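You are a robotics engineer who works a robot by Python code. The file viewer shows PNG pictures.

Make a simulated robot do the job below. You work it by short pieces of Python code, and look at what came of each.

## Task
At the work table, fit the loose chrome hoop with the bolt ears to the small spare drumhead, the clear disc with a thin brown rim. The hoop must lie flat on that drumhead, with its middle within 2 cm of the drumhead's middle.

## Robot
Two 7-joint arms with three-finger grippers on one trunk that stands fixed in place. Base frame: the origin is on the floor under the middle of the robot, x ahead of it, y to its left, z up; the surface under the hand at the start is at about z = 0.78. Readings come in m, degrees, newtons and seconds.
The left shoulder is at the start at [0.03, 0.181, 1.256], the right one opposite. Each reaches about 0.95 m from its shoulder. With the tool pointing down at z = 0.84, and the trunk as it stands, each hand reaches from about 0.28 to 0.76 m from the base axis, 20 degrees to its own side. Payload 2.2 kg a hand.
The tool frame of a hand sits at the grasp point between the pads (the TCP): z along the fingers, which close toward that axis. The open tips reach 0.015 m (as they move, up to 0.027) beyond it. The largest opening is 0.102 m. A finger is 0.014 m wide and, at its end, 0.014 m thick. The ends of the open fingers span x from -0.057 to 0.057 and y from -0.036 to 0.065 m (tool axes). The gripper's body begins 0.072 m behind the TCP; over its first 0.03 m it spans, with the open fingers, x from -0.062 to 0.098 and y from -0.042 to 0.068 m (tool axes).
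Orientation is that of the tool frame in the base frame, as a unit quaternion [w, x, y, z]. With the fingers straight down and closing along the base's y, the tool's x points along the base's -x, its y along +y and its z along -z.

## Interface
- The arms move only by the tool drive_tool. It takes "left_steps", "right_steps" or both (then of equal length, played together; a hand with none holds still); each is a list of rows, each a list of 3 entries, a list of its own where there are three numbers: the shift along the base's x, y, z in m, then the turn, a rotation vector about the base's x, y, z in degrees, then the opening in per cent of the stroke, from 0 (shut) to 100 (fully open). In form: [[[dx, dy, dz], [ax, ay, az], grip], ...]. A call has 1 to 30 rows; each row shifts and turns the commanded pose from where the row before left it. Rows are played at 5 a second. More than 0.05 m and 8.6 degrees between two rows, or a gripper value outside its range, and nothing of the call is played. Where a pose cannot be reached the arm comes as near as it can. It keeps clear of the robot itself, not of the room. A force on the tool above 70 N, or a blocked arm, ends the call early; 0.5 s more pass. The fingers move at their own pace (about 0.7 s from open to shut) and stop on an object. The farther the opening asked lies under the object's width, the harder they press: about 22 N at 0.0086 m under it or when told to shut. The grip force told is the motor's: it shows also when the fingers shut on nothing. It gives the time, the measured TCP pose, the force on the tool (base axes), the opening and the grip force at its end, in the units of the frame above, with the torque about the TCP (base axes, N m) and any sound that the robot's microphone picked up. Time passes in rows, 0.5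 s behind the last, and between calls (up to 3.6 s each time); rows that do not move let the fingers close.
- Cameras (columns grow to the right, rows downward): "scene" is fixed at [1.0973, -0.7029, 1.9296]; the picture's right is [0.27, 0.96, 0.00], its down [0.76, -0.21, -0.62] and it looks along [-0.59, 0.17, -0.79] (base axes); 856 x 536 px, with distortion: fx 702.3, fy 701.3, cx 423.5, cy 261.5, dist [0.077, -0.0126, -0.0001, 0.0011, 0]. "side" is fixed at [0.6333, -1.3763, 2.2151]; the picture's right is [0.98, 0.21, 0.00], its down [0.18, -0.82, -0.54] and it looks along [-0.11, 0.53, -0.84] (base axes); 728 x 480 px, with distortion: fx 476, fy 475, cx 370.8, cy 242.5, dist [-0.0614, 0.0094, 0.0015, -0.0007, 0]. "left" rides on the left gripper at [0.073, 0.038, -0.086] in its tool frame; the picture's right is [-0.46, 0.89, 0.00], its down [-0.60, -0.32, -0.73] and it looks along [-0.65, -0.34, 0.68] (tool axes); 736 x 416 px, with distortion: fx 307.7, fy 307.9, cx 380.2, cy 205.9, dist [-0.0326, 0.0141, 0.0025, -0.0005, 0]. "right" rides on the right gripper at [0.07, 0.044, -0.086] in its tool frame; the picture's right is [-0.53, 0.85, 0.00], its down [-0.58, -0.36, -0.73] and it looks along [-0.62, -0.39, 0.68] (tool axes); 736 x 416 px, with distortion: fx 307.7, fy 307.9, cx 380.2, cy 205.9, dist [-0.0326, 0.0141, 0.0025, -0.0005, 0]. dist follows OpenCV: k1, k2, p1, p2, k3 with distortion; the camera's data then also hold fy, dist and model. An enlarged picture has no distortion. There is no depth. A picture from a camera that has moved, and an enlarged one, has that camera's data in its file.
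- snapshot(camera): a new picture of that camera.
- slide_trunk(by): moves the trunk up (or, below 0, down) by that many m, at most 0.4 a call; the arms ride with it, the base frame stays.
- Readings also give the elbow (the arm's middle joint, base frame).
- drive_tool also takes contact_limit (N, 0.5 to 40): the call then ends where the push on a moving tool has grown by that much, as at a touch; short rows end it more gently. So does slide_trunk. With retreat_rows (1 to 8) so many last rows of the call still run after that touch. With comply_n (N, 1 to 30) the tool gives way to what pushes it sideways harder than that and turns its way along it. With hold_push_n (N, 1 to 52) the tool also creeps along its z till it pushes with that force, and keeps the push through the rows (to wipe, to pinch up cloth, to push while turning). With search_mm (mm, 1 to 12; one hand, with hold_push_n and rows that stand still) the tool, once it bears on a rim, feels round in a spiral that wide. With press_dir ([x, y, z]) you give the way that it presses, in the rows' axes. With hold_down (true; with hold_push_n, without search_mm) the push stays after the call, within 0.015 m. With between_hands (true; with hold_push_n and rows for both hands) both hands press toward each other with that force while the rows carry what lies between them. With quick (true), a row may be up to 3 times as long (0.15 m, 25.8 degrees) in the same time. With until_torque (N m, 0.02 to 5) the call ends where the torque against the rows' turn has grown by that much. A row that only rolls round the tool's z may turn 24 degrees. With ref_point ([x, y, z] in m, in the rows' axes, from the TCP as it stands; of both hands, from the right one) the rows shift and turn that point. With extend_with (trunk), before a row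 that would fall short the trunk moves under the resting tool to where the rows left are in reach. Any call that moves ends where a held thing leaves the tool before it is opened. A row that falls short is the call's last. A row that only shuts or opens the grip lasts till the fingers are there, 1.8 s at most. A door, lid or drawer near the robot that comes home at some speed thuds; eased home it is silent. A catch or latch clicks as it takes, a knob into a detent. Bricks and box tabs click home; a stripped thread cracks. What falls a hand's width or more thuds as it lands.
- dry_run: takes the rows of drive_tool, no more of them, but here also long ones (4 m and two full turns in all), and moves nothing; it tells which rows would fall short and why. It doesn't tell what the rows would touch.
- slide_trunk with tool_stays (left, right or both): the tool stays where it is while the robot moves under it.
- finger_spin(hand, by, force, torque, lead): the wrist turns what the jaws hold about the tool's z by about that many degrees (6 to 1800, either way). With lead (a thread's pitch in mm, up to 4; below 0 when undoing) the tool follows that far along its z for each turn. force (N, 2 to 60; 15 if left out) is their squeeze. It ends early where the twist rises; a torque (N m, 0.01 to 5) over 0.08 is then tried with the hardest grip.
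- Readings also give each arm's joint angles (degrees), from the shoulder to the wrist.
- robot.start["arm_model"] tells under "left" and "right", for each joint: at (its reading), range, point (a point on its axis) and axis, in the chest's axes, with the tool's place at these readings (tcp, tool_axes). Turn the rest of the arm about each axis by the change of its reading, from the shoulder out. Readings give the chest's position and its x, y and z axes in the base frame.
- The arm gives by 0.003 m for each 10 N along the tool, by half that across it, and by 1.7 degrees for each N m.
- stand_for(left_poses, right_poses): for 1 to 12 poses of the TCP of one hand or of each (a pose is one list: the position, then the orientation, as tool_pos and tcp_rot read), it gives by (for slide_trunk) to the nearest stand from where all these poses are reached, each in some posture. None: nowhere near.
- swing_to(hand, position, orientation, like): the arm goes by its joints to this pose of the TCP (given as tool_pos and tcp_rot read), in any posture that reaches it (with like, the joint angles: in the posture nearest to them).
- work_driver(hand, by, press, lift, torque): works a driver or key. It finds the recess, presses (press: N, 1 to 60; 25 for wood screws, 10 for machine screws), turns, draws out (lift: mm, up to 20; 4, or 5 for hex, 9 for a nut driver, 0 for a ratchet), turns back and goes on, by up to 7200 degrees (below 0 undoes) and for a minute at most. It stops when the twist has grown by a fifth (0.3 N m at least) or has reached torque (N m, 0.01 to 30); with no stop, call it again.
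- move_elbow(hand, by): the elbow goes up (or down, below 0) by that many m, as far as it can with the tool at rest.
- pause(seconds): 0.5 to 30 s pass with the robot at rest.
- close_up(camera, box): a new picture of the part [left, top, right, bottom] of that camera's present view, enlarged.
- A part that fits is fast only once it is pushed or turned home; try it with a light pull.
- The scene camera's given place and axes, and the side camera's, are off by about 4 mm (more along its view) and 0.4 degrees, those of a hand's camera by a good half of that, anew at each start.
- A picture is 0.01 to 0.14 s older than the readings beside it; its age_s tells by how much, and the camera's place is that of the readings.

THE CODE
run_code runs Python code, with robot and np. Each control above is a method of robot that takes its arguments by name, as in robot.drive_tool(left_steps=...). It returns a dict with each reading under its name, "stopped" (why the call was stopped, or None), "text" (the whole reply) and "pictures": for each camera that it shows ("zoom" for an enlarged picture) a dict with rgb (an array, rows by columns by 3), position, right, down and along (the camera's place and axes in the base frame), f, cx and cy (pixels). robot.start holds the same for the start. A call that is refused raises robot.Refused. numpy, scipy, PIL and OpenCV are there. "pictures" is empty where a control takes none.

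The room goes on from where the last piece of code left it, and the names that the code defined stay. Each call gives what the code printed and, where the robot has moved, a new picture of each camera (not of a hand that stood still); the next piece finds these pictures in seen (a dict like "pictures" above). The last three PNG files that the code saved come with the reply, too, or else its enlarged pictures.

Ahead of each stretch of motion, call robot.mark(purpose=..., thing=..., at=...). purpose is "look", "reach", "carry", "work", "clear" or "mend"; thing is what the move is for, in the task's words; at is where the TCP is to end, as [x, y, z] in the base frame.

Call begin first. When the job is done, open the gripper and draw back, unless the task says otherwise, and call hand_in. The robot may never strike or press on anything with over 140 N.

Request:
begin()

```text
The code runs in /workdir/runs/start0.
time_s: 0.0
left_tool_pos: [0.5927, -0.1162, 1.2933]
left_tcp_rot: [-0.001, 0.001, 1.0, 0.001]
left_contact_force: [0.0, 0.1, 0.3]
left_torque: [0.0, -0.02, -0.01]
left_opening: 0.0999
left_grip_force: 0.1
left_joint angles: [-33.5, 56.2, -5.5, 52.3, -16.6, 88.4, 35.6]
left_elbow: [0.2989, 0.0804, 1.4956]
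right_tool_pos: [0.3329, -0.4537, 1.2431]
right_tcp_rot: [-0.001, 0.0, 1.0, 0.001]
right_contact_force: [-0.2, 0.1, 0.1]
right_torque: [0.0, -0.01, -0.02]
right_opening: 0.0998
right_grip_force: 0.2
right_joint angles: [30.9, -11.4, 13.8, 105.5, -19.3, 62.7, -23.4]
right_elbow: [0.0381, -0.3134, 1.5991]
trunk travel left (down, up): [-0.34, 0.2]
chest position: [0.0037, -0.0016, 1.2533]
chest axes: [[1.0, 0.0002, -0.0027], [-0.0002, 1.0, 0.0018], [0.0027, -0.0018, 1.0]]
at 0 s; pictures: scene, right, left, side
```

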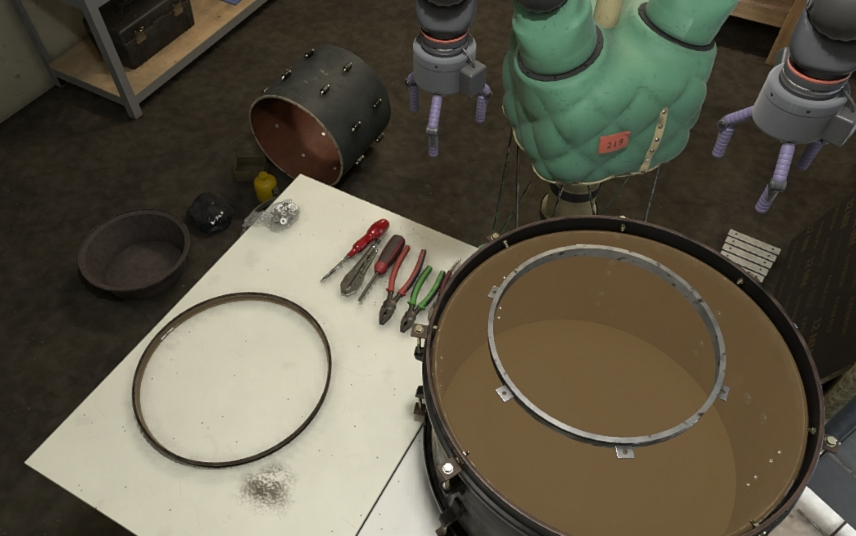

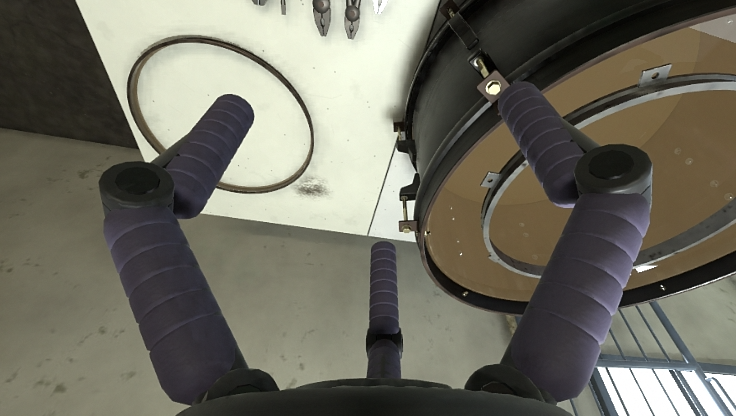

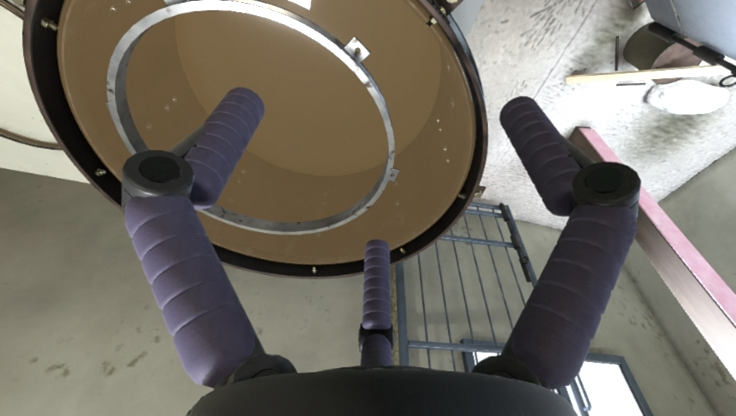

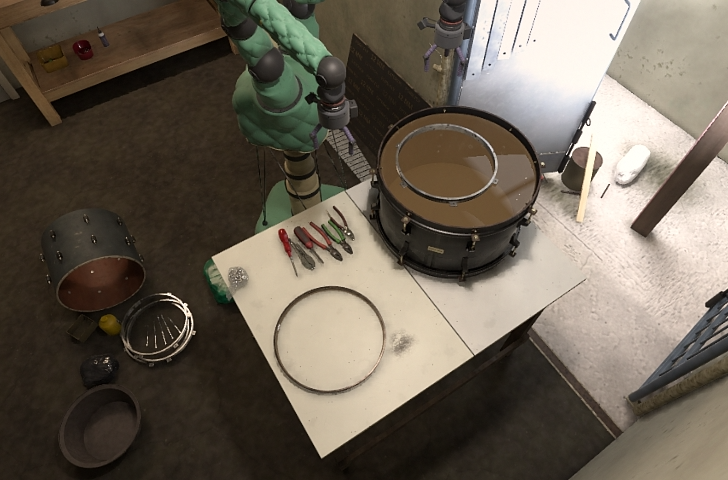

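```python
from PIL import Image
import cv2
S=robot.start
print(S.keys())
for k,p in S['pictures'].items():
    print(k,{a:(b if a!='rgb' else b.shape) for a,b in p.items()})
print(S['arm_model'])
z1=robot.close_up(camera='scene',box=[470,225,750,475])['pictures']['zoom']
z2=robot.close_up(camera='scene',box=[115,275,350,485])['pictures']['zoom']
z3=robot.close_up(camera='side',box=[380,105,520,220])['pictures']['zoom']
for i,z in enumerate([z1,z2,z3]):
    print({a:(b if a!='rgb' else b.shape) for a,b in z.items()})
    Image.fromarray(z['rgb']).save(f'z{i+1}.png')
```

```text
dict_keys(['stopped', 'text', 'time_s', 'left_tool_pos', 'left_tcp_rot', 'left_contact_force', 'left_torque', 'left_opening', 'left_grip_force', 'left_joint angles', 'left_elbow', 'right_tool_pos', 'right_tcp_rot', 'right_contact_force', 'right_torque', 'right_opening', 'right_grip_force', 'right_joint angles', 'right_elbow', 'trunk travel left (down, up)', 'chest position', 'chest axes', 'pictures', 'arm_model'])
scene {'position': array([ 1.0973, -0.7029,  1.9296]), 'right': array([0.2696, 0.963 , 0.    ]), 'down': array([ 0.7576, -0.2121, -0.6173]), 'along': array([-0.5944,  0.1664, -0.7867]), 'f': 702.3, 'cx': 423.5, 'cy': 261.5, 'fy': 701.3, 'dist': array([ 0.077 , -0.0126, -0.0001,  0.0011,  0.    ]), 'model': 'radial', 'age_s': 0.095, 'rgb': (536, 856, 3)}
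right {'position': array([ 0.2649, -0.4111,  1.329 ]), 'right': array([5.344e-01, 8.452e-01, 3.000e-04]), 'down': array([ 0.5772, -0.3652,  0.7304]), 'along': array([ 0.6175, -0.3901, -0.683 ]), 'f': 307.7, 'cx': 380.2, 'cy': 205.9, 'fy': 307.9, 'dist': array([-0.0326,  0.0141,  0.0025, -0.0005,  0.    ]), 'model': 'radial', 'age_s': 0.028, 'rgb': (416, 736, 3)}
left {'position': array([ 0.5186, -0.0785,  1.3791]), 'right': array([ 4.651e-01,  8.852e-01, -5.000e-04]), 'down': array([ 0.6052, -0.3176,  0.7299]), 'along': array([ 0.646 , -0.3398, -0.6835]), 'f': 307.7, 'cx': 380.2, 'cy': 205.9, 'fy': 307.9, 'dist': array([-0.0326,  0.0141,  0.0025, -0.0005,  0.    ]), 'model': 'radial', 'age_s': 0.022, 'rgb': (416, 736, 3)}
side {'position': array([ 0.6333, -1.3763,  2.2151]), 'right': array([0.9779, 0.209 , 0.    ]), 'down': array([ 0.176 , -0.8235, -0.5394]), 'along': array([-0.1127,  0.5275, -0.8421]), 'f': 476.0, 'cx': 370.8, 'cy': 242.5, 'fy': 475.0, 'dist': array([-0.0614,  0.0094,  0.0015, -0.0007,  0.    ]), 'model': 'radial', 'age_s': 0.119, 'rgb': (480, 728, 3)}
{'left': {'at': [-33.5, 56.19, -5.51, 52.31, -16.63, 88.37, 35.64], 'range': [[-129.0, 129.0], [-84.0, 118.0], [-26.0, 95.0], [2.0, 147.0], [-164.0, 164.0], [-115.0, 115.0], [-172.0, 172.0]], 'point': [[0.027, 0.1258, -0.1562], [0.0266, 0.1835, 0.0011], [0.156, 0.1388, 0.1288], [0.2965, 0.082, 0.2451], [0.3934, 0.026, 0.2789], [0.5843, -0.1109, 0.2735], [0.5846, -0.1111, 0.2035]], 'axis': [[-0.0025, 0.3446, 0.9388], [0.5528, 0.7828, -0.2858], [0.5528, 0.7828, -0.2858], [0.5528, 0.7828, -0.2858], [-0.8126, 0.5823, 0.0233], [0.5825, 0.8128, 0.0003], [-0.0043, 0.0027, 1.0]], 'slides': [False, False, False, False, False, False, False], 'tcp': [0.5853, -0.1115, 0.045], 'tool_axes': [[-1.0, -0.0001, -0.0043], [-0.0001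, 1.0, -0.0027], [0.0043, -0.0027, -1.0]]}, 'right': {'at': [30.91, -11.36, 13.81, 105.46, -19.3, 62.73, -23.44], 'range': [[-129.0, 129.0], [-84.0, 118.0], [-26.0, 95.0], [2.0, 147.0], [-164.0, 164.0], [-115.0, 115.0], [-172.0, 172.0]], 'point': [[0.027, -0.1218, -0.1557], [0.0266, -0.179, 0.0017], [-0.0055, -0.2238, 0.1806], [0.0335, -0.3093, 0.347], [0.1339, -0.3665, 0.3288], [0.326, -0.4498, 0.2221], [0.3264, -0.45, 0.1521]], 'axis': [[0.0025, 0.3412, -0.94], [0.5129, 0.8065, 0.2941], [0.5129, 0.8065, 0.2941], [0.5129, 0.8065, 0.2941], [0.8176, -0.3545, -0.4537], [0.3976, 0.9176, -0.0004], [0.0045, -0.0024, -1.0]], 'slides': [False, False, False, False, False, False, False], 'tcp': [0.3271, -0.4503, -0.0064], 'tool_axes': [[-1.0, -0.0002, -0.0045], [-0.0002, 1.0, -0.0024], [0.0045, -0.0024, -1.0]]}}
{'position': array([ 1.0973, -0.7029,  1.9296]), 'right': array([0.2696, 0.963 , 0.    ]), 'down': array([ 0.7576, -0.2121, -0.6173]), 'along': array([-0.5944,  0.1664, -0.7867]), 'f': 1514.6, 'cx': 32.2, 'cy': 78.7, 'age_s': 0.095, 'rgb': (537, 856, 3)}
{'position': array([ 1.0973, -0.7029,  1.9296]), 'right': array([0.2696, 0.963 , 0.    ]), 'down': array([ 0.7576, -0.2121, -0.6173]), 'along': array([-0.5944,  0.1664, -0.7867]), 'f': 1805.9, 'cx': 913.6, 'cy': -34.5, 'age_s': 0.095, 'rgb': (537, 856, 3)}
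{'position': array([ 0.6333, -1.3763,  2.2151]), 'right': array([0.9779, 0.209 , 0.    ]), 'down': array([ 0.176 , -0.8235, -0.5394]), 'along': array([-0.1127,  0.5275, -0.8421]), 'f': 1947.2, 'cx': 36.1, 'cy': 571.0, 'age_s': 0.119, 'rgb': (479, 728, 3)}
at 0 s; pictures: z1.png, z2.png, z3.png
```

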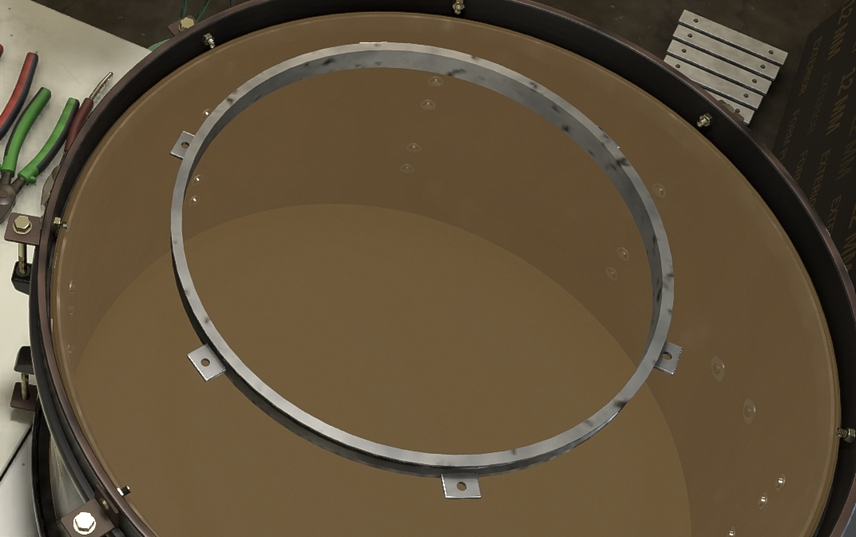

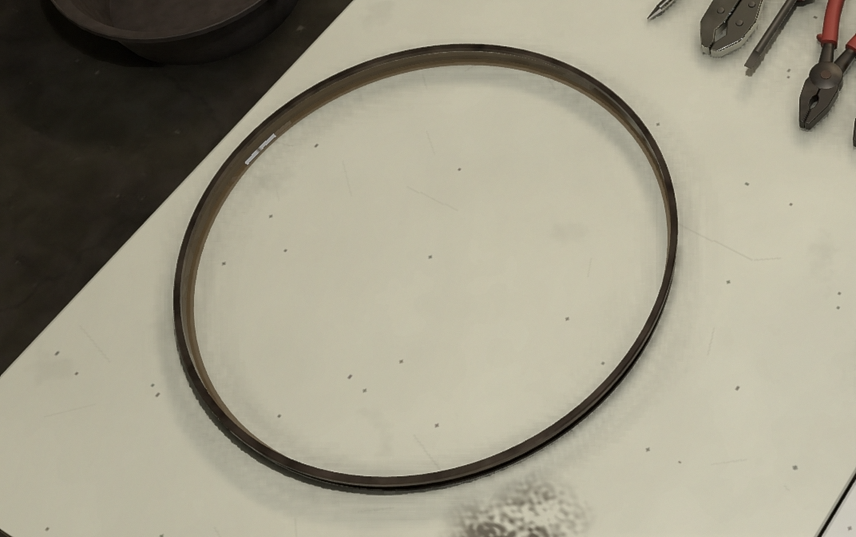

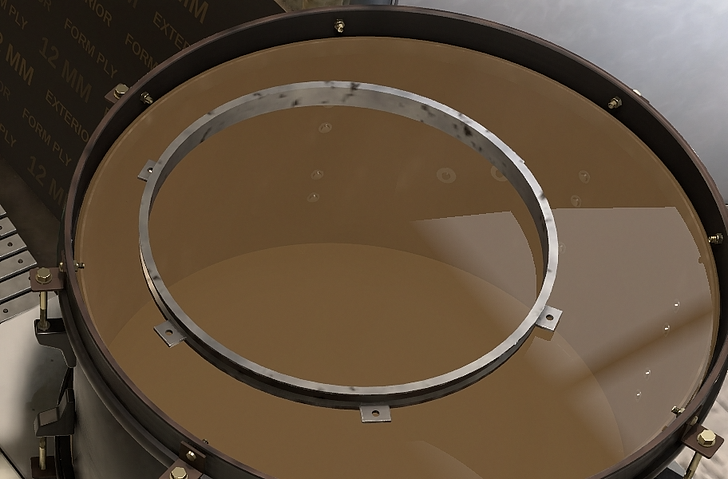

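```python
z4=robot.close_up(camera='side',box=[262,278,398,402])['pictures']['zoom']
z5=robot.close_up(camera='right',box=[115,20,335,205])['pictures']['zoom']
z6=robot.close_up(camera='left',box=[80,0,440,250])['pictures']['zoom']
for i,z in enumerate([z4,z5,z6]):
    print({a:(b if a!='rgb' else b.shape) for a,b in z.items()})
    Image.fromarray(z['rgb']).save(f'z{i+4}.png')
```

```text
{'position': array([ 0.6333, -1.3763,  2.2151]), 'right': array([0.9779, 0.209 , 0.    ]), 'down': array([ 0.176 , -0.8235, -0.5394]), 'along': array([-0.1127,  0.5275, -0.8421]), 'f': 1815.5, 'cx': 520.8, 'cy': -135.8, 'age_s': 0.119, 'rgb': (479, 728, 3)}
{'position': array([ 0.2649, -0.4111,  1.329 ]), 'right': array([5.344e-01, 8.452e-01, 3.000e-04]), 'down': array([ 0.5772, -0.3652,  0.7304]), 'along': array([ 0.6175, -0.3901, -0.683 ]), 'f': 674.6, 'cx': 714.3, 'cy': 417.9, 'age_s': 0.028, 'rgb': (416, 736, 3)}
{'position': array([ 0.5186, -0.0785,  1.3791]), 'right': array([ 4.651e-01,  8.852e-01, -5.000e-04]), 'down': array([ 0.6052, -0.3176,  0.7299]), 'along': array([ 0.646 , -0.3398, -0.6835]), 'f': 501.4, 'cx': 567.7, 'cy': 344.0, 'age_s': 0.022, 'rgb': (416, 736, 3)}
at 0 s; pictures: z4.png, z5.png, z6.png
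```

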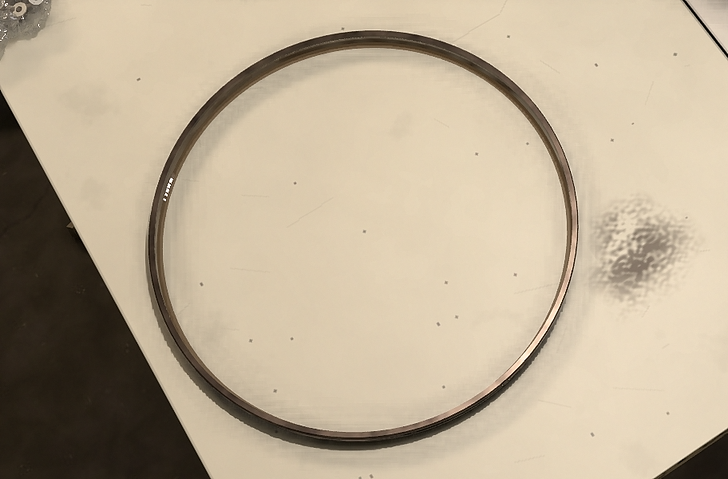

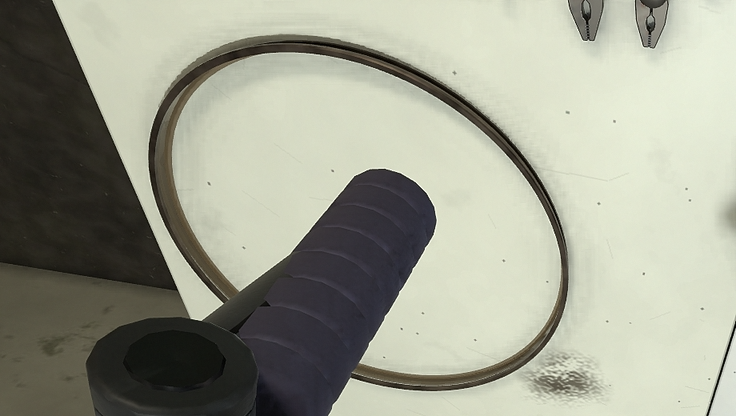

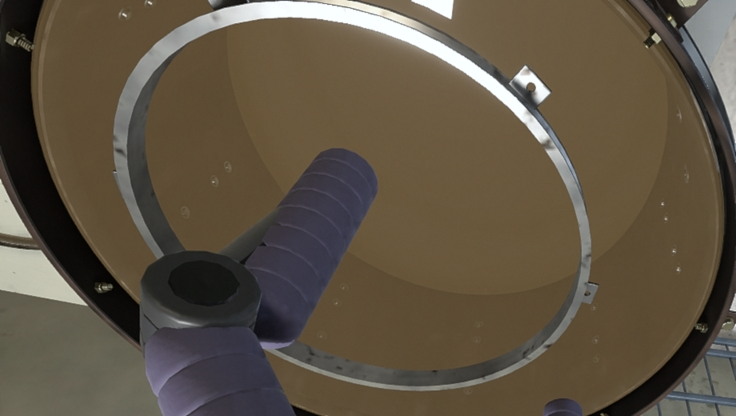

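```python
def ray(p,u,v):
    if 'dist' in p and p.get('dist') is not None:
        K=np.array([[p['f'],0,p['cx']],[0,p.get('fy',p['f']),p['cy']],[0,0,1]])
        x,y=cv2.undistortPoints(np.array([[[u,v]]],float),K,np.array(p['dist'],float))[0,0]
    else:
        x,y=(u-p['cx'])/p['f'],(v-p['cy'])/p['f']
    d=np.array(p['along'])+x*np.array(p['right'])+y*np.array(p['down'])
    return np.array(p['position']),d/np.linalg.norm(d)
def onz(p,u,v,z):
    o,d=ray(p,u,v); return o+d*(z-o[2])/d[2]
def proj(p,X):
    X=np.atleast_2d(X)-np.array(p['position'])
    c=np.stack([X@p['right'],X@p['down'],X@p['along']],1)
    if 'dist' in p and p.get('dist') is not None:
        K=np.array([[p['f'],0,p['cx']],[0,p.get('fy',p['f']),p['cy']],[0,0,1]])
        return cv2.projectPoints(c,np.zeros(3),np.zeros(3),K,np.array(p['dist'],float))[0][:,0]
    return np.stack([p['cx']+p['f']*c[:,0]/c[:,2],p['cy']+p['f']*c[:,1]/c[:,2]],1)
def tri(obs):
    A=np.zeros((3,3));b=np.zeros(3);rs=[ray(*o) for o in obs]
    for o,d in rs:
        M=np.eye(3)-np.outer(d,d);A+=M;b+=M@o
    X=np.linalg.solve(A,b)
    return X,[np.linalg.norm(np.cross(X-o,d)) for o,d in rs]
np.set_printoptions(precision=4,suppress=True)
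e1=[(187,145),(205.5,362),(461.5,486.5),(668,356)]
e3=[(151,171),(169,332),(375,413),(549,317)]
for z in (1.1,):
    print([onz(z1,*e,z) for e in e1]);print([onz(z3,*e,z) for e in e3])
    print([onz(z6,*e,z) for e in [(531,87),(588,293)]])
    print([onz(S['pictures']['right'],*e,z) for e in [(656,75),(490,180)]])
```

```text
[array([ 0.5532, -0.4424,  1.1   ]), array([ 0.7094, -0.485 ,  1.1   ]), array([ 0.8239, -0.3701,  1.1   ]), array([ 0.7815, -0.2125,  1.1   ])]
[array([ 0.4943, -0.2952,  1.1   ]), array([ 0.5362, -0.4524,  1.1   ]), array([ 0.6937, -0.4954,  1.1   ]), array([ 0.8095, -0.3793,  1.1   ])]
[array([ 0.5982, -0.1423,  1.1   ]), array([ 0.7408, -0.1786,  1.1   ])]
[array([ 0.4603, -0.2867,  1.1   ]), array([ 0.4986, -0.4283,  1.1   ])]
at 0 s; pictures: none, as the robot has not moved
```

```python
R0=S['pictures']['right'];L0=S['pictures']['left']
z7=robot.close_up(camera='right',box=[460,40,736,290])['pictures']['zoom']
Image.fromarray(z7['rgb']).save('z7.png')
print({a:(b if a!='rgb' else b.shape) for a,b in z7.items()})
print(tri([(z1,*e1[0]),(z3,*e3[1])]))
print(tri([(z1,*e1[1]),(z3,*e3[2])]))
print(tri([(z1,*e1[2]),(z3,*e3[3])]))
print(tri([(z1,*e1[3]),(z6,588,293)]))
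print(tri([(z3,*e3[0]),(R0,656,75)]))
print(tri([(z1,*e1[0]),(z3,*e3[1]),(R0,490,180)]))
# table specks
print('table')
print(tri([(z2,430,257),(z4,364.5,231.5)]))
print(tri([(z2,436.5,425.5),(z4,515,274.5)]))
print(tri([(z2,316.5,145.5),(z4,201.5,284)]))
print(tri([(z2,567,319),(z4,476.5,154)]))
```

```text
{'position': array([ 0.2649, -0.4111,  1.329 ]), 'right': array([0.5344, 0.8452, 0.0003]), 'down': array([ 0.5772, -0.3652,  0.7304]), 'along': array([ 0.6175, -0.3901, -0.683 ]), 'f': 502.0, 'cx': 103.9, 'cy': 277.7, 'age_s': 0.028, 'rgb': (416, 736, 3)}
(array([ 0.535 , -0.4331,  1.0745]), [np.float64(0.0016394931917554387), np.float64(0.0016394931917552947)])
(array([ 0.6961, -0.4771,  1.0747]), [np.float64(0.0017428089757482157), np.float64(0.0017428089757481429)])
(array([ 0.8144, -0.3587,  1.075 ]), [np.float64(0.0016828806566141464), np.float64(0.0016828806566142075)])
(array([ 0.7684, -0.1914,  1.0649]), [np.float64(0.0004379901047005153), np.float64(0.00043799010470045347)])
(array([ 0.4898, -0.2668,  1.0677]), [np.float64(0.0022152904313295723), np.float64(0.0022152904313295896)])
(array([ 0.5325, -0.4305,  1.069 ]), [np.float64(0.002087354737905635), np.float64(0.0030730937241477997), np.float64(0.0016300951322805758)])
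table
(array([ 0.3932, -0.8635,  0.787 ]), [np.float64(0.002647914508586444), np.float64(0.0026479145085864476)])
(array([ 0.5227, -0.8733,  0.7867]), [np.float64(0.002686856537721003), np.float64(0.002686856537721094)])
(array([ 0.275 , -0.9347,  0.7864]), [np.float64(0.002922637698532002), np.float64(0.0029226376985321007)])
(array([ 0.4683, -0.7768,  0.7872]), [np.float64(0.002548249395945961), np.float64(0.0025482493959461715)])
at 0 s; pictures: z7.png
```

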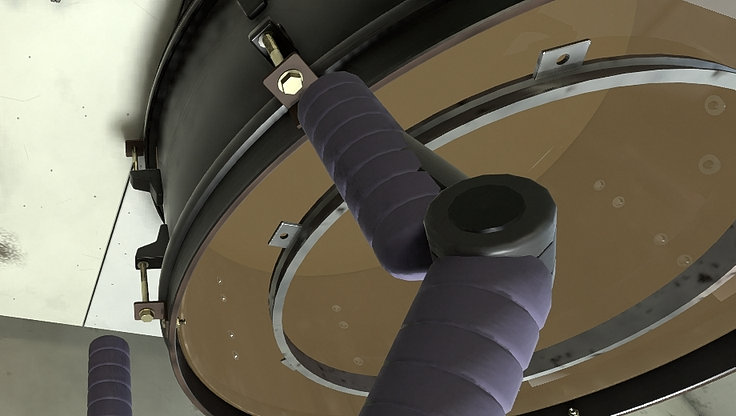

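```python
def zoom(cam,box):
    return robot.close_up(camera=cam,box=box)['pictures']['zoom']
def grid(ims,name,n=2):
    h=max(i.shape[0] for i in ims);w=max(i.shape[1] for i in ims)
    G=np.zeros((h*((len(ims)+n-1)//n),w*n,3),np.uint8)
    for k,i in enumerate(ims):
        G[(k//n)*h:(k//n)*h+i.shape[0],(k%n)*w:(k%n)*w+i.shape[1]]=i
    Image.fromarray(G).save(name)
a1=zoom('scene',[125,285,255,365]);a2=zoom('scene',[125,400,255,480]);a3=zoom('scene',[590,380,740,470])
for i,a in enumerate([a1,a2,a3]): Image.fromarray(a['rgb']).save(f'a{i}.png')
```

```text
at 0 s; pictures: a0.png, a1.png, a2.png
```

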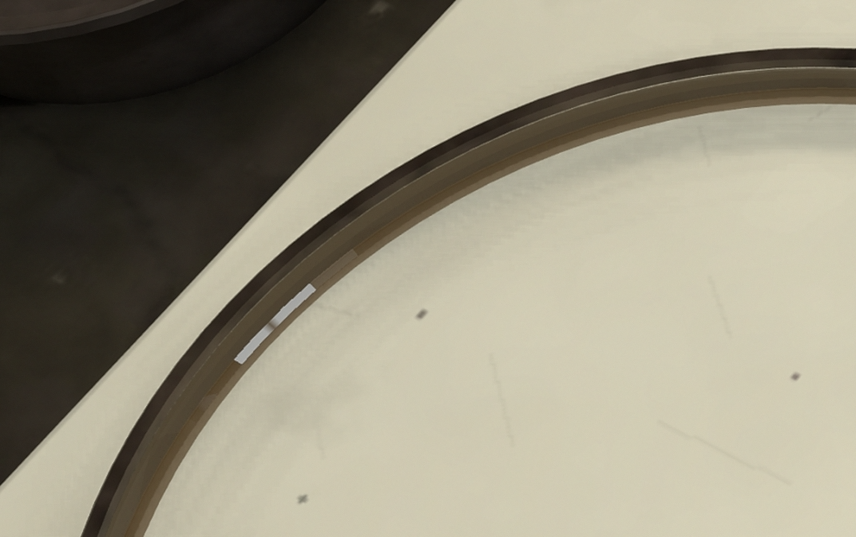

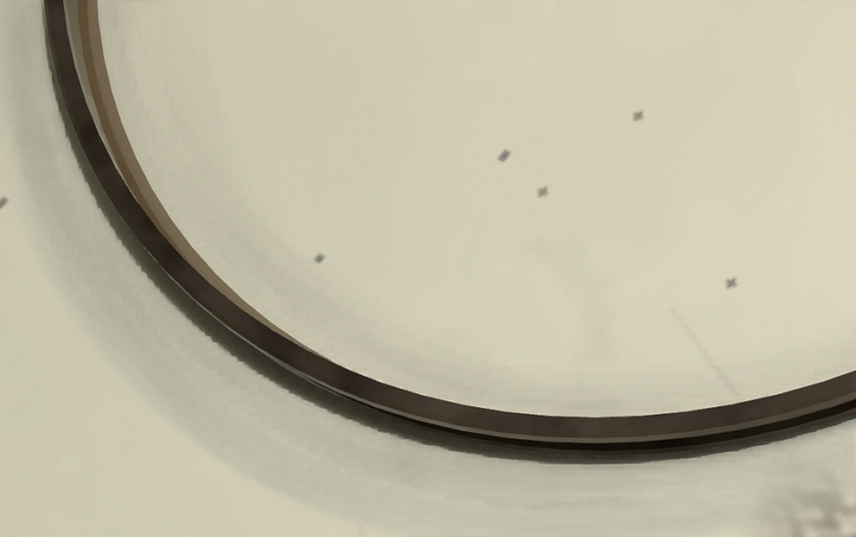

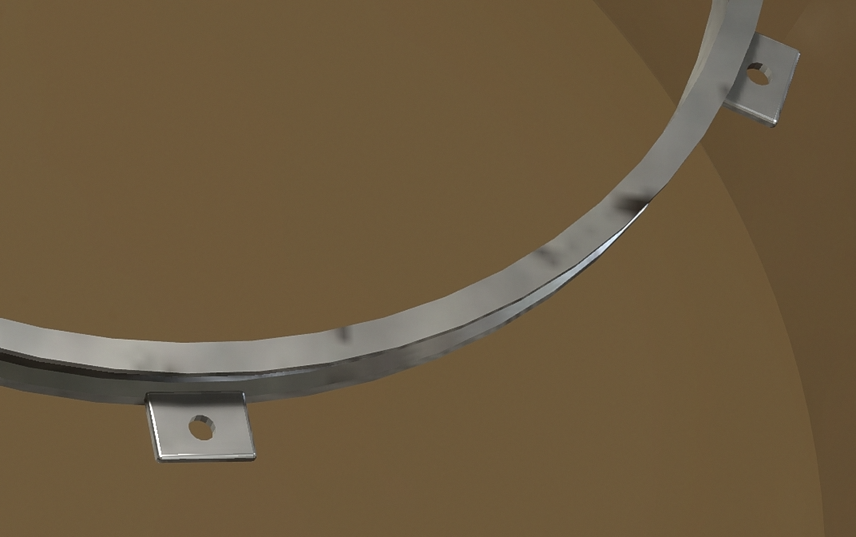

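```python
from scipy.optimize import least_squares
from scipy.spatial.transform import Rotation as Rot
def speck(p,u,v,r=7):
    g=p['rgb'].astype(float).mean(2);u=int(round(u));v=int(round(v))
    if u<r+2 or v<r+2 or u>=g.shape[1]-r-2 or v>=g.shape[0]-r-2: return None
    w=cv2.GaussianBlur(g,(0,0),0.8)[v-r:v+r+1,u-r:u+r+1];m=np.median(w)
    if m<140 or m-w.min()<18: return None
    iy,ix=np.unravel_index(w.argmin(),w.shape)
    W=np.clip(m-w-0.4*(m-w.min()),0,None)
    if (W>0).sum()>45: return None
    yy,xx=np.mgrid[-r:r+1,-r:r+1]
    return (u+(W*xx).sum()/W.sum(),v+(W*yy).sum()/W.sum())
sp=[(430,257),(436.5,425.5),(316.5,145.5),(567,319),(459,169.5),(349.5,377),(364.5,390.5),(401,361.5),(279,416),(603,363),(728,282),(747,184),(791,204),(737,388),(647.5,449.5),(795,467.5),(839,293),(838,307)]
tracks=[]
for s in sp:
    a=speck(z2,*s)
    if a is None: continue
    t=[('scene',z2,a)]
    X=onz(z2,*a,0.787)
    q=proj(z4,X)[0]+np.array([364.5,231.5])-proj(z4,onz(z2,430,257,0.787))[0];b=speck(z4,*q,r=5)
    if b: t.append(('side',z4,b))
    X=onz(z2,*a,0.78);q=proj(z5,X)[0];c=speck(z5,*q,r=8)
    if c: t.append(('right',z5,c))
    print(np.round(a,1),b and np.round(b,1),np.round(q,1),c and np.round(c,1))
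    if len(t)>1: tracks.append(('table',t))
```

```text
[429.8 256.5] [363.9 231. ] [374.6 244.4] None
[436.3 425. ] [514.8 274.2] [472.6 339.3] [474.7 339.6]
[315.9 145.1] [201.1 283.9] [205.7 182.8] [208.6 183.1]
[566.8 318.4] [476.1 153.5] [500.7 259.9] [503.3 260.3]
[458.9 169. ] [294.6 182.7] [329.2 169.9] [332.2 170.4]
[349.4 376.3] [437.9 323.7] [398.9 328.2] [401.2 328.5]
[364.2 390.1] [456.1 316.5] [414.7 332.8] [416.9 333.1]
[400.8 361. ] [445.7 282.1] [420.1 312.5] [422.4 312.7]
[278.7 415.7] [443.2 386.6] [381.7 356.7] [383.6 356.9]
[602.5 362.9] [527.1 143.2] [544.4 281. ] [546.9 281.4]
[727.9 281.6] [508.   36.2] [595.9 202.7] [598.4 203.1]
[746.5 183.6] None [564.3 111.2] [567.2 112. ]
[790.5 204. ] None [611.3 120.1] [614.  120.9]
[737.  387.7] [595.8  64.6] [641. 273.] [643.4 273.3]
[647.4 449.1] [611.8 139.7] [604.5 320.8] [606.8 321. ]
[794.6 467.2] [674.8  53.9] [699.7 308.1] [701.8 308.4]
[838.9 293. ] None [683.6 187.9] [686.  188.5]
[837.7 307.2] None [687.1 199.3] [689.4 199.9]
at 0 s; pictures: none, as the robot has not moved
```

```python
ears=[[('scene',z1,e1[0]),('side',z3,e3[1]),('right',z7,(284.5,236))],
 [('scene',z1,e1[1]),('side',z3,e3[2])],
 [('scene',z1,e1[2]),('side',z3,e3[3])],
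 [('scene',z1,e1[3]),('left',z6,(588,293))],
 [('side',z3,e3[0]),('right',z7,(562.5,59))]]
allt=tracks+[('ear',[(c,p,(q[0]-0.5,q[1]-0.5)) for c,p,q in t]) for t in ears]
cams=['scene','side','right','left']
def corr(p,d):
    R=Rot.from_rotvec(d[3:]).as_matrix();q=dict(p)
    q['position']=p['position']+d[:3]
    for k in('right','down','along'):q[k]=R@p[k]
    return q
X0=np.array([tri([(p,*q) for c,p,q in t])[0] for k,t in allt])
def res(x):
    D={c:x[6*i:6*i+6] for i,c in enumerate(cams)};zt,ze=x[24:26];X=x[26:].reshape(-1,3);r=[]
    for c in cams:
        s=1 if c in('scene','side') else 0.55
        r+=list(D[c][:3]/(0.003*s))+list(D[c][3:]/np.radians(0.3*s))
    for (k,t),P in zip(allt,X):
        for c,p,q in t: r+=list((proj(corr(p,D[c]),P)[0]-q)/(0.4 if k=='table' else 0.8))
        r.append((P[2]-(zt if k=='table' else ze))/0.0003)
    return np.array(r)
o=least_squares(res,np.r_[np.zeros(24),0.78,1.068,X0.ravel()],x_scale=0.01)
D={c:o.x[6*i:6*i+6] for i,c in enumerate(cams)}
for c in cams: print(c,D[c][:3],np.degrees(D[c][3:]))
print(o.cost,o.x[24:26]);E=o.x[26:].reshape(-1,3)[-5:];print(E)
specks3=o.x[26:].reshape(-1,3)[:-5]
def circ(P):
    A=np.c_[2*P[:,:2],np.ones(len(P))];s=np.linalg.lstsq(A,(P[:,:2]**2).sum(1),rcond=None)[0]
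    r=np.sqrt(s[2]+s[0]**2+s[1]**2);return s[:2],r,np.std(np.linalg.norm(P[:,:2]-s[:2],axis=1))
hc,er,_=circ(E);print(hc,er,_,np.degrees(np.arctan2(E[:,1]-hc[1],E[:,0]-hc[0])))
def ring(c,r,z,n=360):
    t=np.linspace(0,2*np.pi,n,endpoint=False);return np.c_[c[0]+r*np.cos(t),c[1]+r*np.sin(t),np.full(n,z)]
# top-down warps
def warp(p,c,z,half=0.22,n=880):
    g=np.linspace(-half,half,n);xx,yy=np.meshgrid(g,-g)
    uv=proj(p,np.c_[xx.ravel()+c[0],yy.ravel()+c[1],np.full(n*n,z)]).reshape(n,n,2).astype(np.float32)
    return cv2.remap(p['rgb'],uv[...,0],uv[...,1],cv2.INTER_LINEAR)
def polar(p,c,z,r0=0.12,r1=0.2,nr=320,nt=1080):
    t=np.linspace(-np.pi,np.pi,nt,endpoint=False);r=np.linspace(r0,r1,nr,endpoint=False);tt,rr=np.meshgrid(t,r)
    uv=proj(p,np.c_[c[0]+(rr*np.cos(tt)).ravel(),c[1]+(rr*np.sin(tt)).ravel(),np.full(nr*nt,z)]).reshape(nr,nt,2).astype(np.float32)
    return cv2.remap(p['rgb'],uv[...,0],uv[...,1],cv2.INTER_LINEAR)
zt=o.x[25]+0.015
grid([polar(corr(p,D[c]),hc,zt) for c,p in [('scene',z1),('side',z3),('left',z6),('right',z7)]],'p.png',1)
```

```text
scene [ 0.0003  0.0031 -0.001 ] [-0.1214  0.0132 -0.0428]
side [ 0.0002 -0.0017 -0.0006] [-0.1463 -0.0757  0.1574]
right [-0.0007 -0.     -0.0001] [ 0.0334  0.1092 -0.0947]
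left [ 0.0005 -0.0004  0.0006] [-0.033  -0.0538 -0.0069]
4.4069535526232695 [0.7785 1.0657]
[[ 0.5319 -0.431   1.0658]
 [ 0.694  -0.4749  1.0657]
 [ 0.813  -0.3555  1.0657]
 [ 0.7691 -0.192   1.0656]
 [ 0.4882 -0.2694  1.0656]]
[ 0.6508 -0.312 ] 0.1682641797900005 0.00022963669012115957 [-134.9831  -75.173   -15.0236   45.4123  165.3097]
at 0 s; pictures: p.png
```

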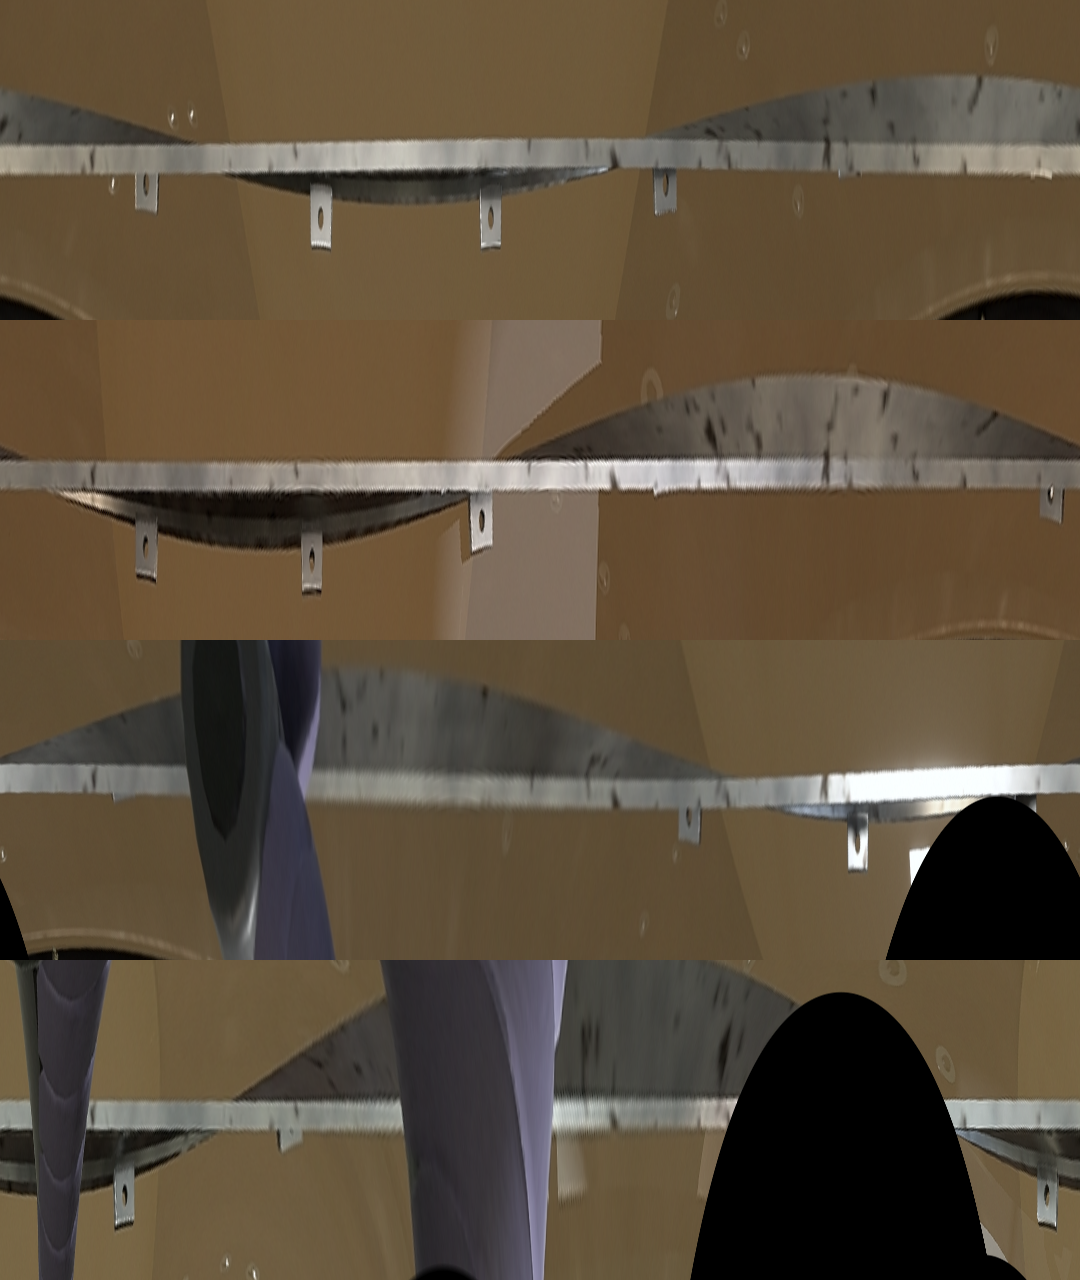

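```python
def edges(p,c,z,r0=0.13,r1=0.2):
    P=polar(p,c,z,r0,r1,280,360).astype(float).mean(2);out=[];inn=[]
    for i in range(360):
        col=P[:,i];m=np.where(col<125)[0]
        if len(m) and m[0]>3 and m[-1]<276:
            t=-np.pi+i*np.pi/180;u=np.array([np.cos(t),np.sin(t)])
            inn.append(c+u*(r0+m[0]*0.00025));out.append(c+u*(r0+m[-1]*0.00025))
    return np.array(inn),np.array(out)
dc=np.array([0.39,-0.865])
for c,p in [('scene',z2),('side',z4),('right',z5)]:
    pts=[(480,45),(176,290),(390,487),(677,235),(290,97),(590,400),(230,430),(610,90)] if c=='scene' else None
    if pts: 
        r=circ(np.array([onz(corr(p,D[c]),*q,0.79) for q in pts]));print(r);dc=r[0]
for c,p in [('scene',z2),('side',z4),('right',z5)]:
    i_,o_=edges(corr(p,D[c]),dc,0.785,0.13,0.2);print(c,len(i_),circ(i_),circ(o_))
grid([polar(corr(p,D[c]),dc,0.79) for c,p in [('scene',z2),('side',z4),('right',z5)]],'p.png',1)
zb1=zoom('scene',[405,200,856,536]);zb2=zoom('side',[360,95,555,290])
grid([warp(corr(zb1,D['scene']),hc,1.09,0.4,800),warp(corr(zb2,D['side']),hc,1.09,0.4,800)],'w.png')
```

```text
(array([ 0.3876, -0.8637]), np.float64(0.17705641872372369), np.float64(0.0015197063229770028))
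scene 332 (array([ 0.3929, -0.8618]), np.float64(0.16577140177648791), np.float64(0.00176200307846813)) (array([ 0.3882, -0.8643]), np.float64(0.18033618644370392), np.float64(0.0013200181895269606))
side 353 (array([ 0.392 , -0.8652]), np.float64(0.1672721786296136), np.float64(0.0014315178075585593)) (array([ 0.389 , -0.8637]), np.float64(0.18048567215019692), np.float64(0.0015701205711179985))
right 281 (array([ 0.3897, -0.8594]), np.float64(0.16505840212170533), np.float64(0.0020647084648724393)) (array([ 0.3905, -0.8671]), np.float64(0.1815083297823425), np.float64(0.0017317447692324218))
at 0 s; pictures: p.png, w.png
```

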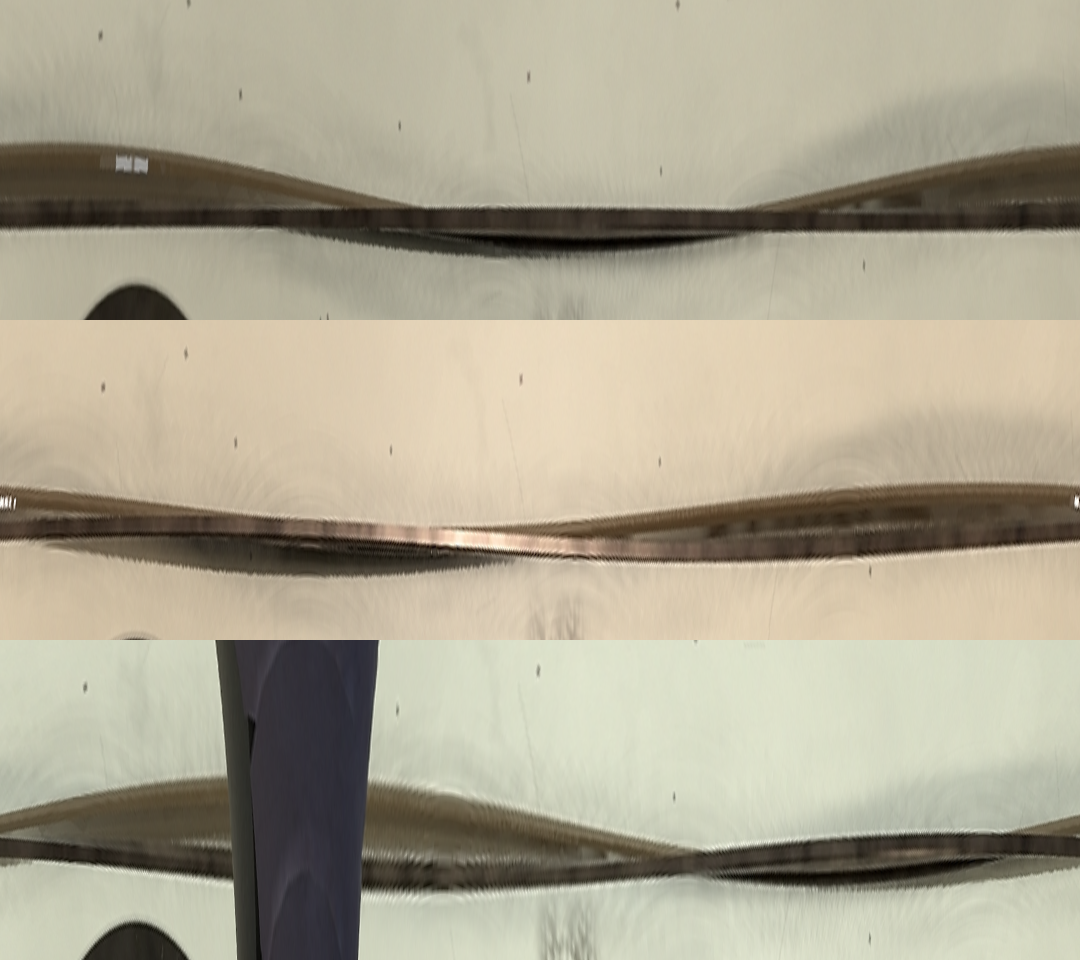

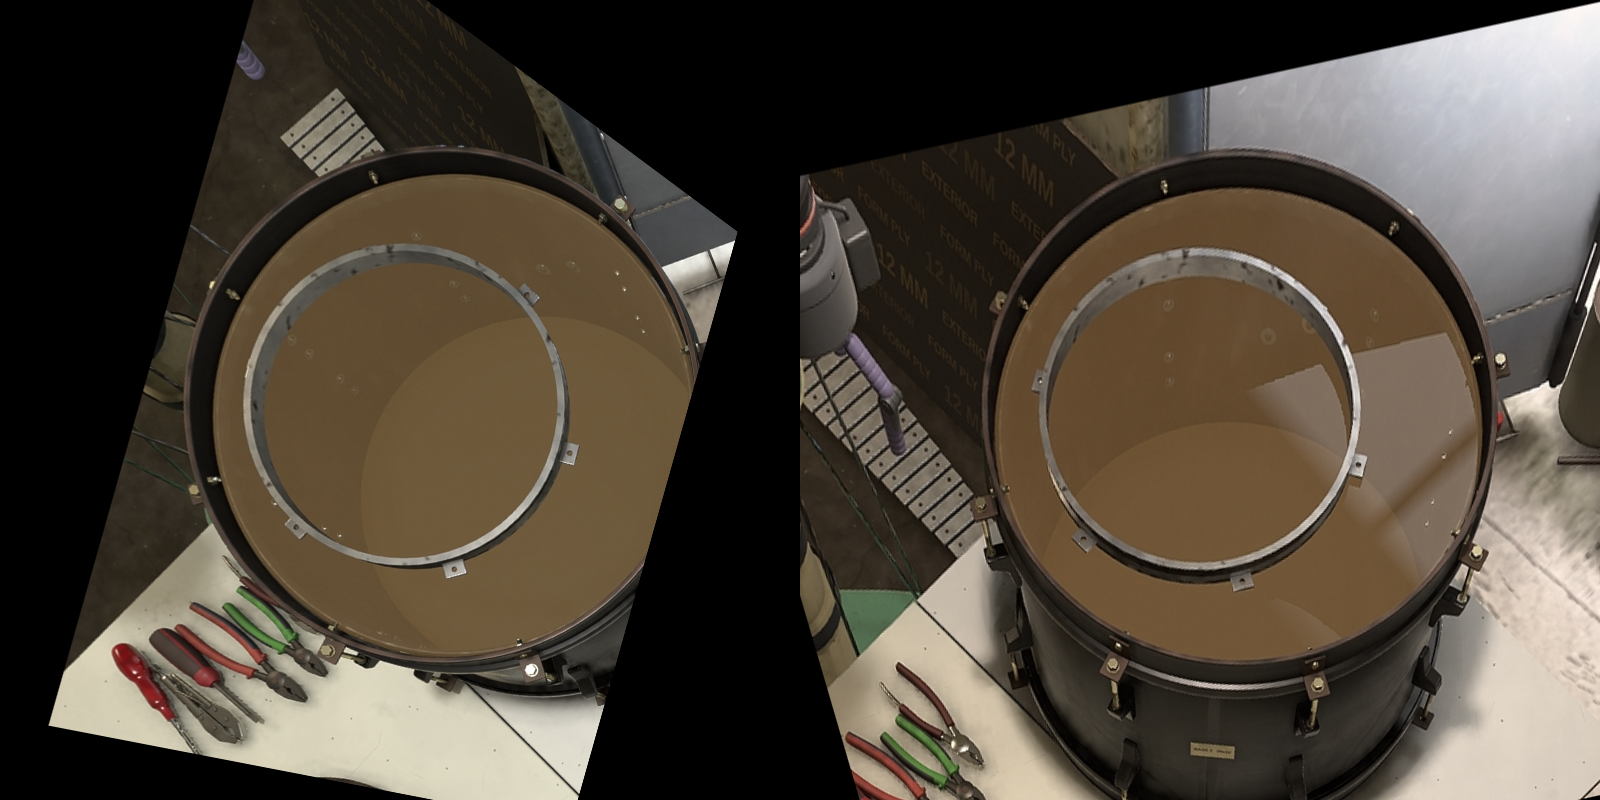

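```python
f1=zoom('scene',[390,40,510,165]);f2=zoom('scene',[700,70,856,220]);f3=zoom('side',[295,85,375,170]);f4=zoom('side',[410,10,485,90])
grid([f['rgb'] for f in (f1,f2,f3,f4)],'f.png')
```

```text
at 0 s; pictures: f.png
```

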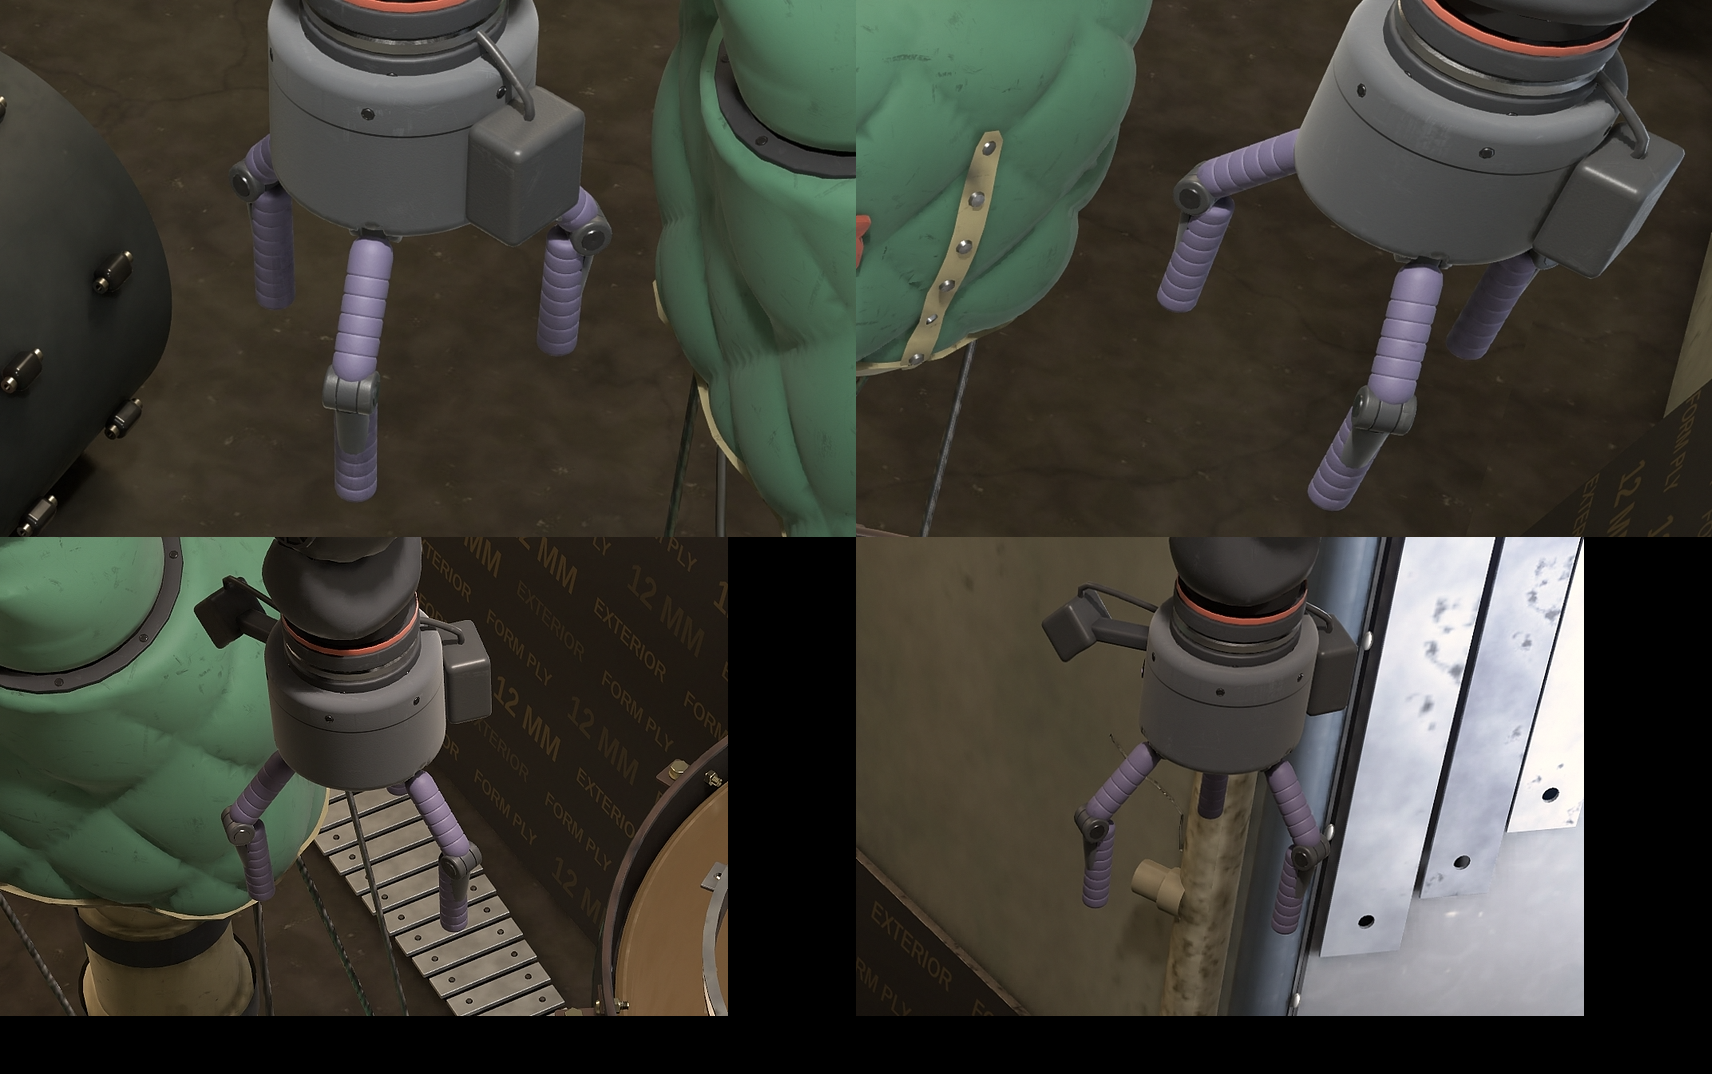

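```python
# far-side outer edge of the drumhead = its top edge
obs=[]
for c,p in [('scene',z2),('side',z4),('right',z5)]:
    q=corr(p,D[c]);i_,o_=edges(q,dc,0.785,0.13,0.2)
    v=dc-q['position'][:2];v/=np.linalg.norm(v)
    m=((o_-dc)@v)>0.01
    obs.append((q['position'],np.c_[o_[m],np.full(m.sum(),0.785)]))
def rr(x):
    return np.concatenate([np.linalg.norm((o+(P-o)*((x[2]-o[2])/(0.785-o[2])))[:,:2]-x[:2],axis=1)-x[3] for o,P in obs])
f=least_squares(rr,[*dc,0.793,0.177],loss='soft_l1',f_scale=0.0004);print(f.x,np.std(f.fun));DC=f.x[:2];DZ=f.x[2]
def U(a): return np.array([np.cos(np.radians(a)),np.sin(np.radians(a))])
G=np.r_[hc+0.155*U(195),1.090];p0=np.array(S['right_tool_pos']);print(G)
for turn in(-45,-60,-75):
    P=np.r_[DC+0.155*U(195+turn),0.82]
    rows=[[list(G+[0,0,0.05]-p0),[0,0,-15],40],[[0,0,-0.05],[0,0,0],40],[[0,0,0.08],[0,0,0],0],[list(np.r_[P[:2]-G[:2],0]),[0,0,turn],0],[[0,0,P[2]-G[2]-0.08],[0,0,0],0]]
    print(turn,P,robot.dry_run(right_steps=rows)['text'])
```

```text
[ 0.3903 -0.8627  0.7943  0.1766] 0.00043327135864997635
[ 0.5011 -0.3521  1.09  ]
-45 [ 0.2561 -0.7852  0.82  ] every row is in reach
-60 [ 0.2807 -0.7531  0.82  ] every row is in reach
-75 [ 0.3128 -0.7285  0.82  ] every row is in reach
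at 0 s; pictures: scene, side
```

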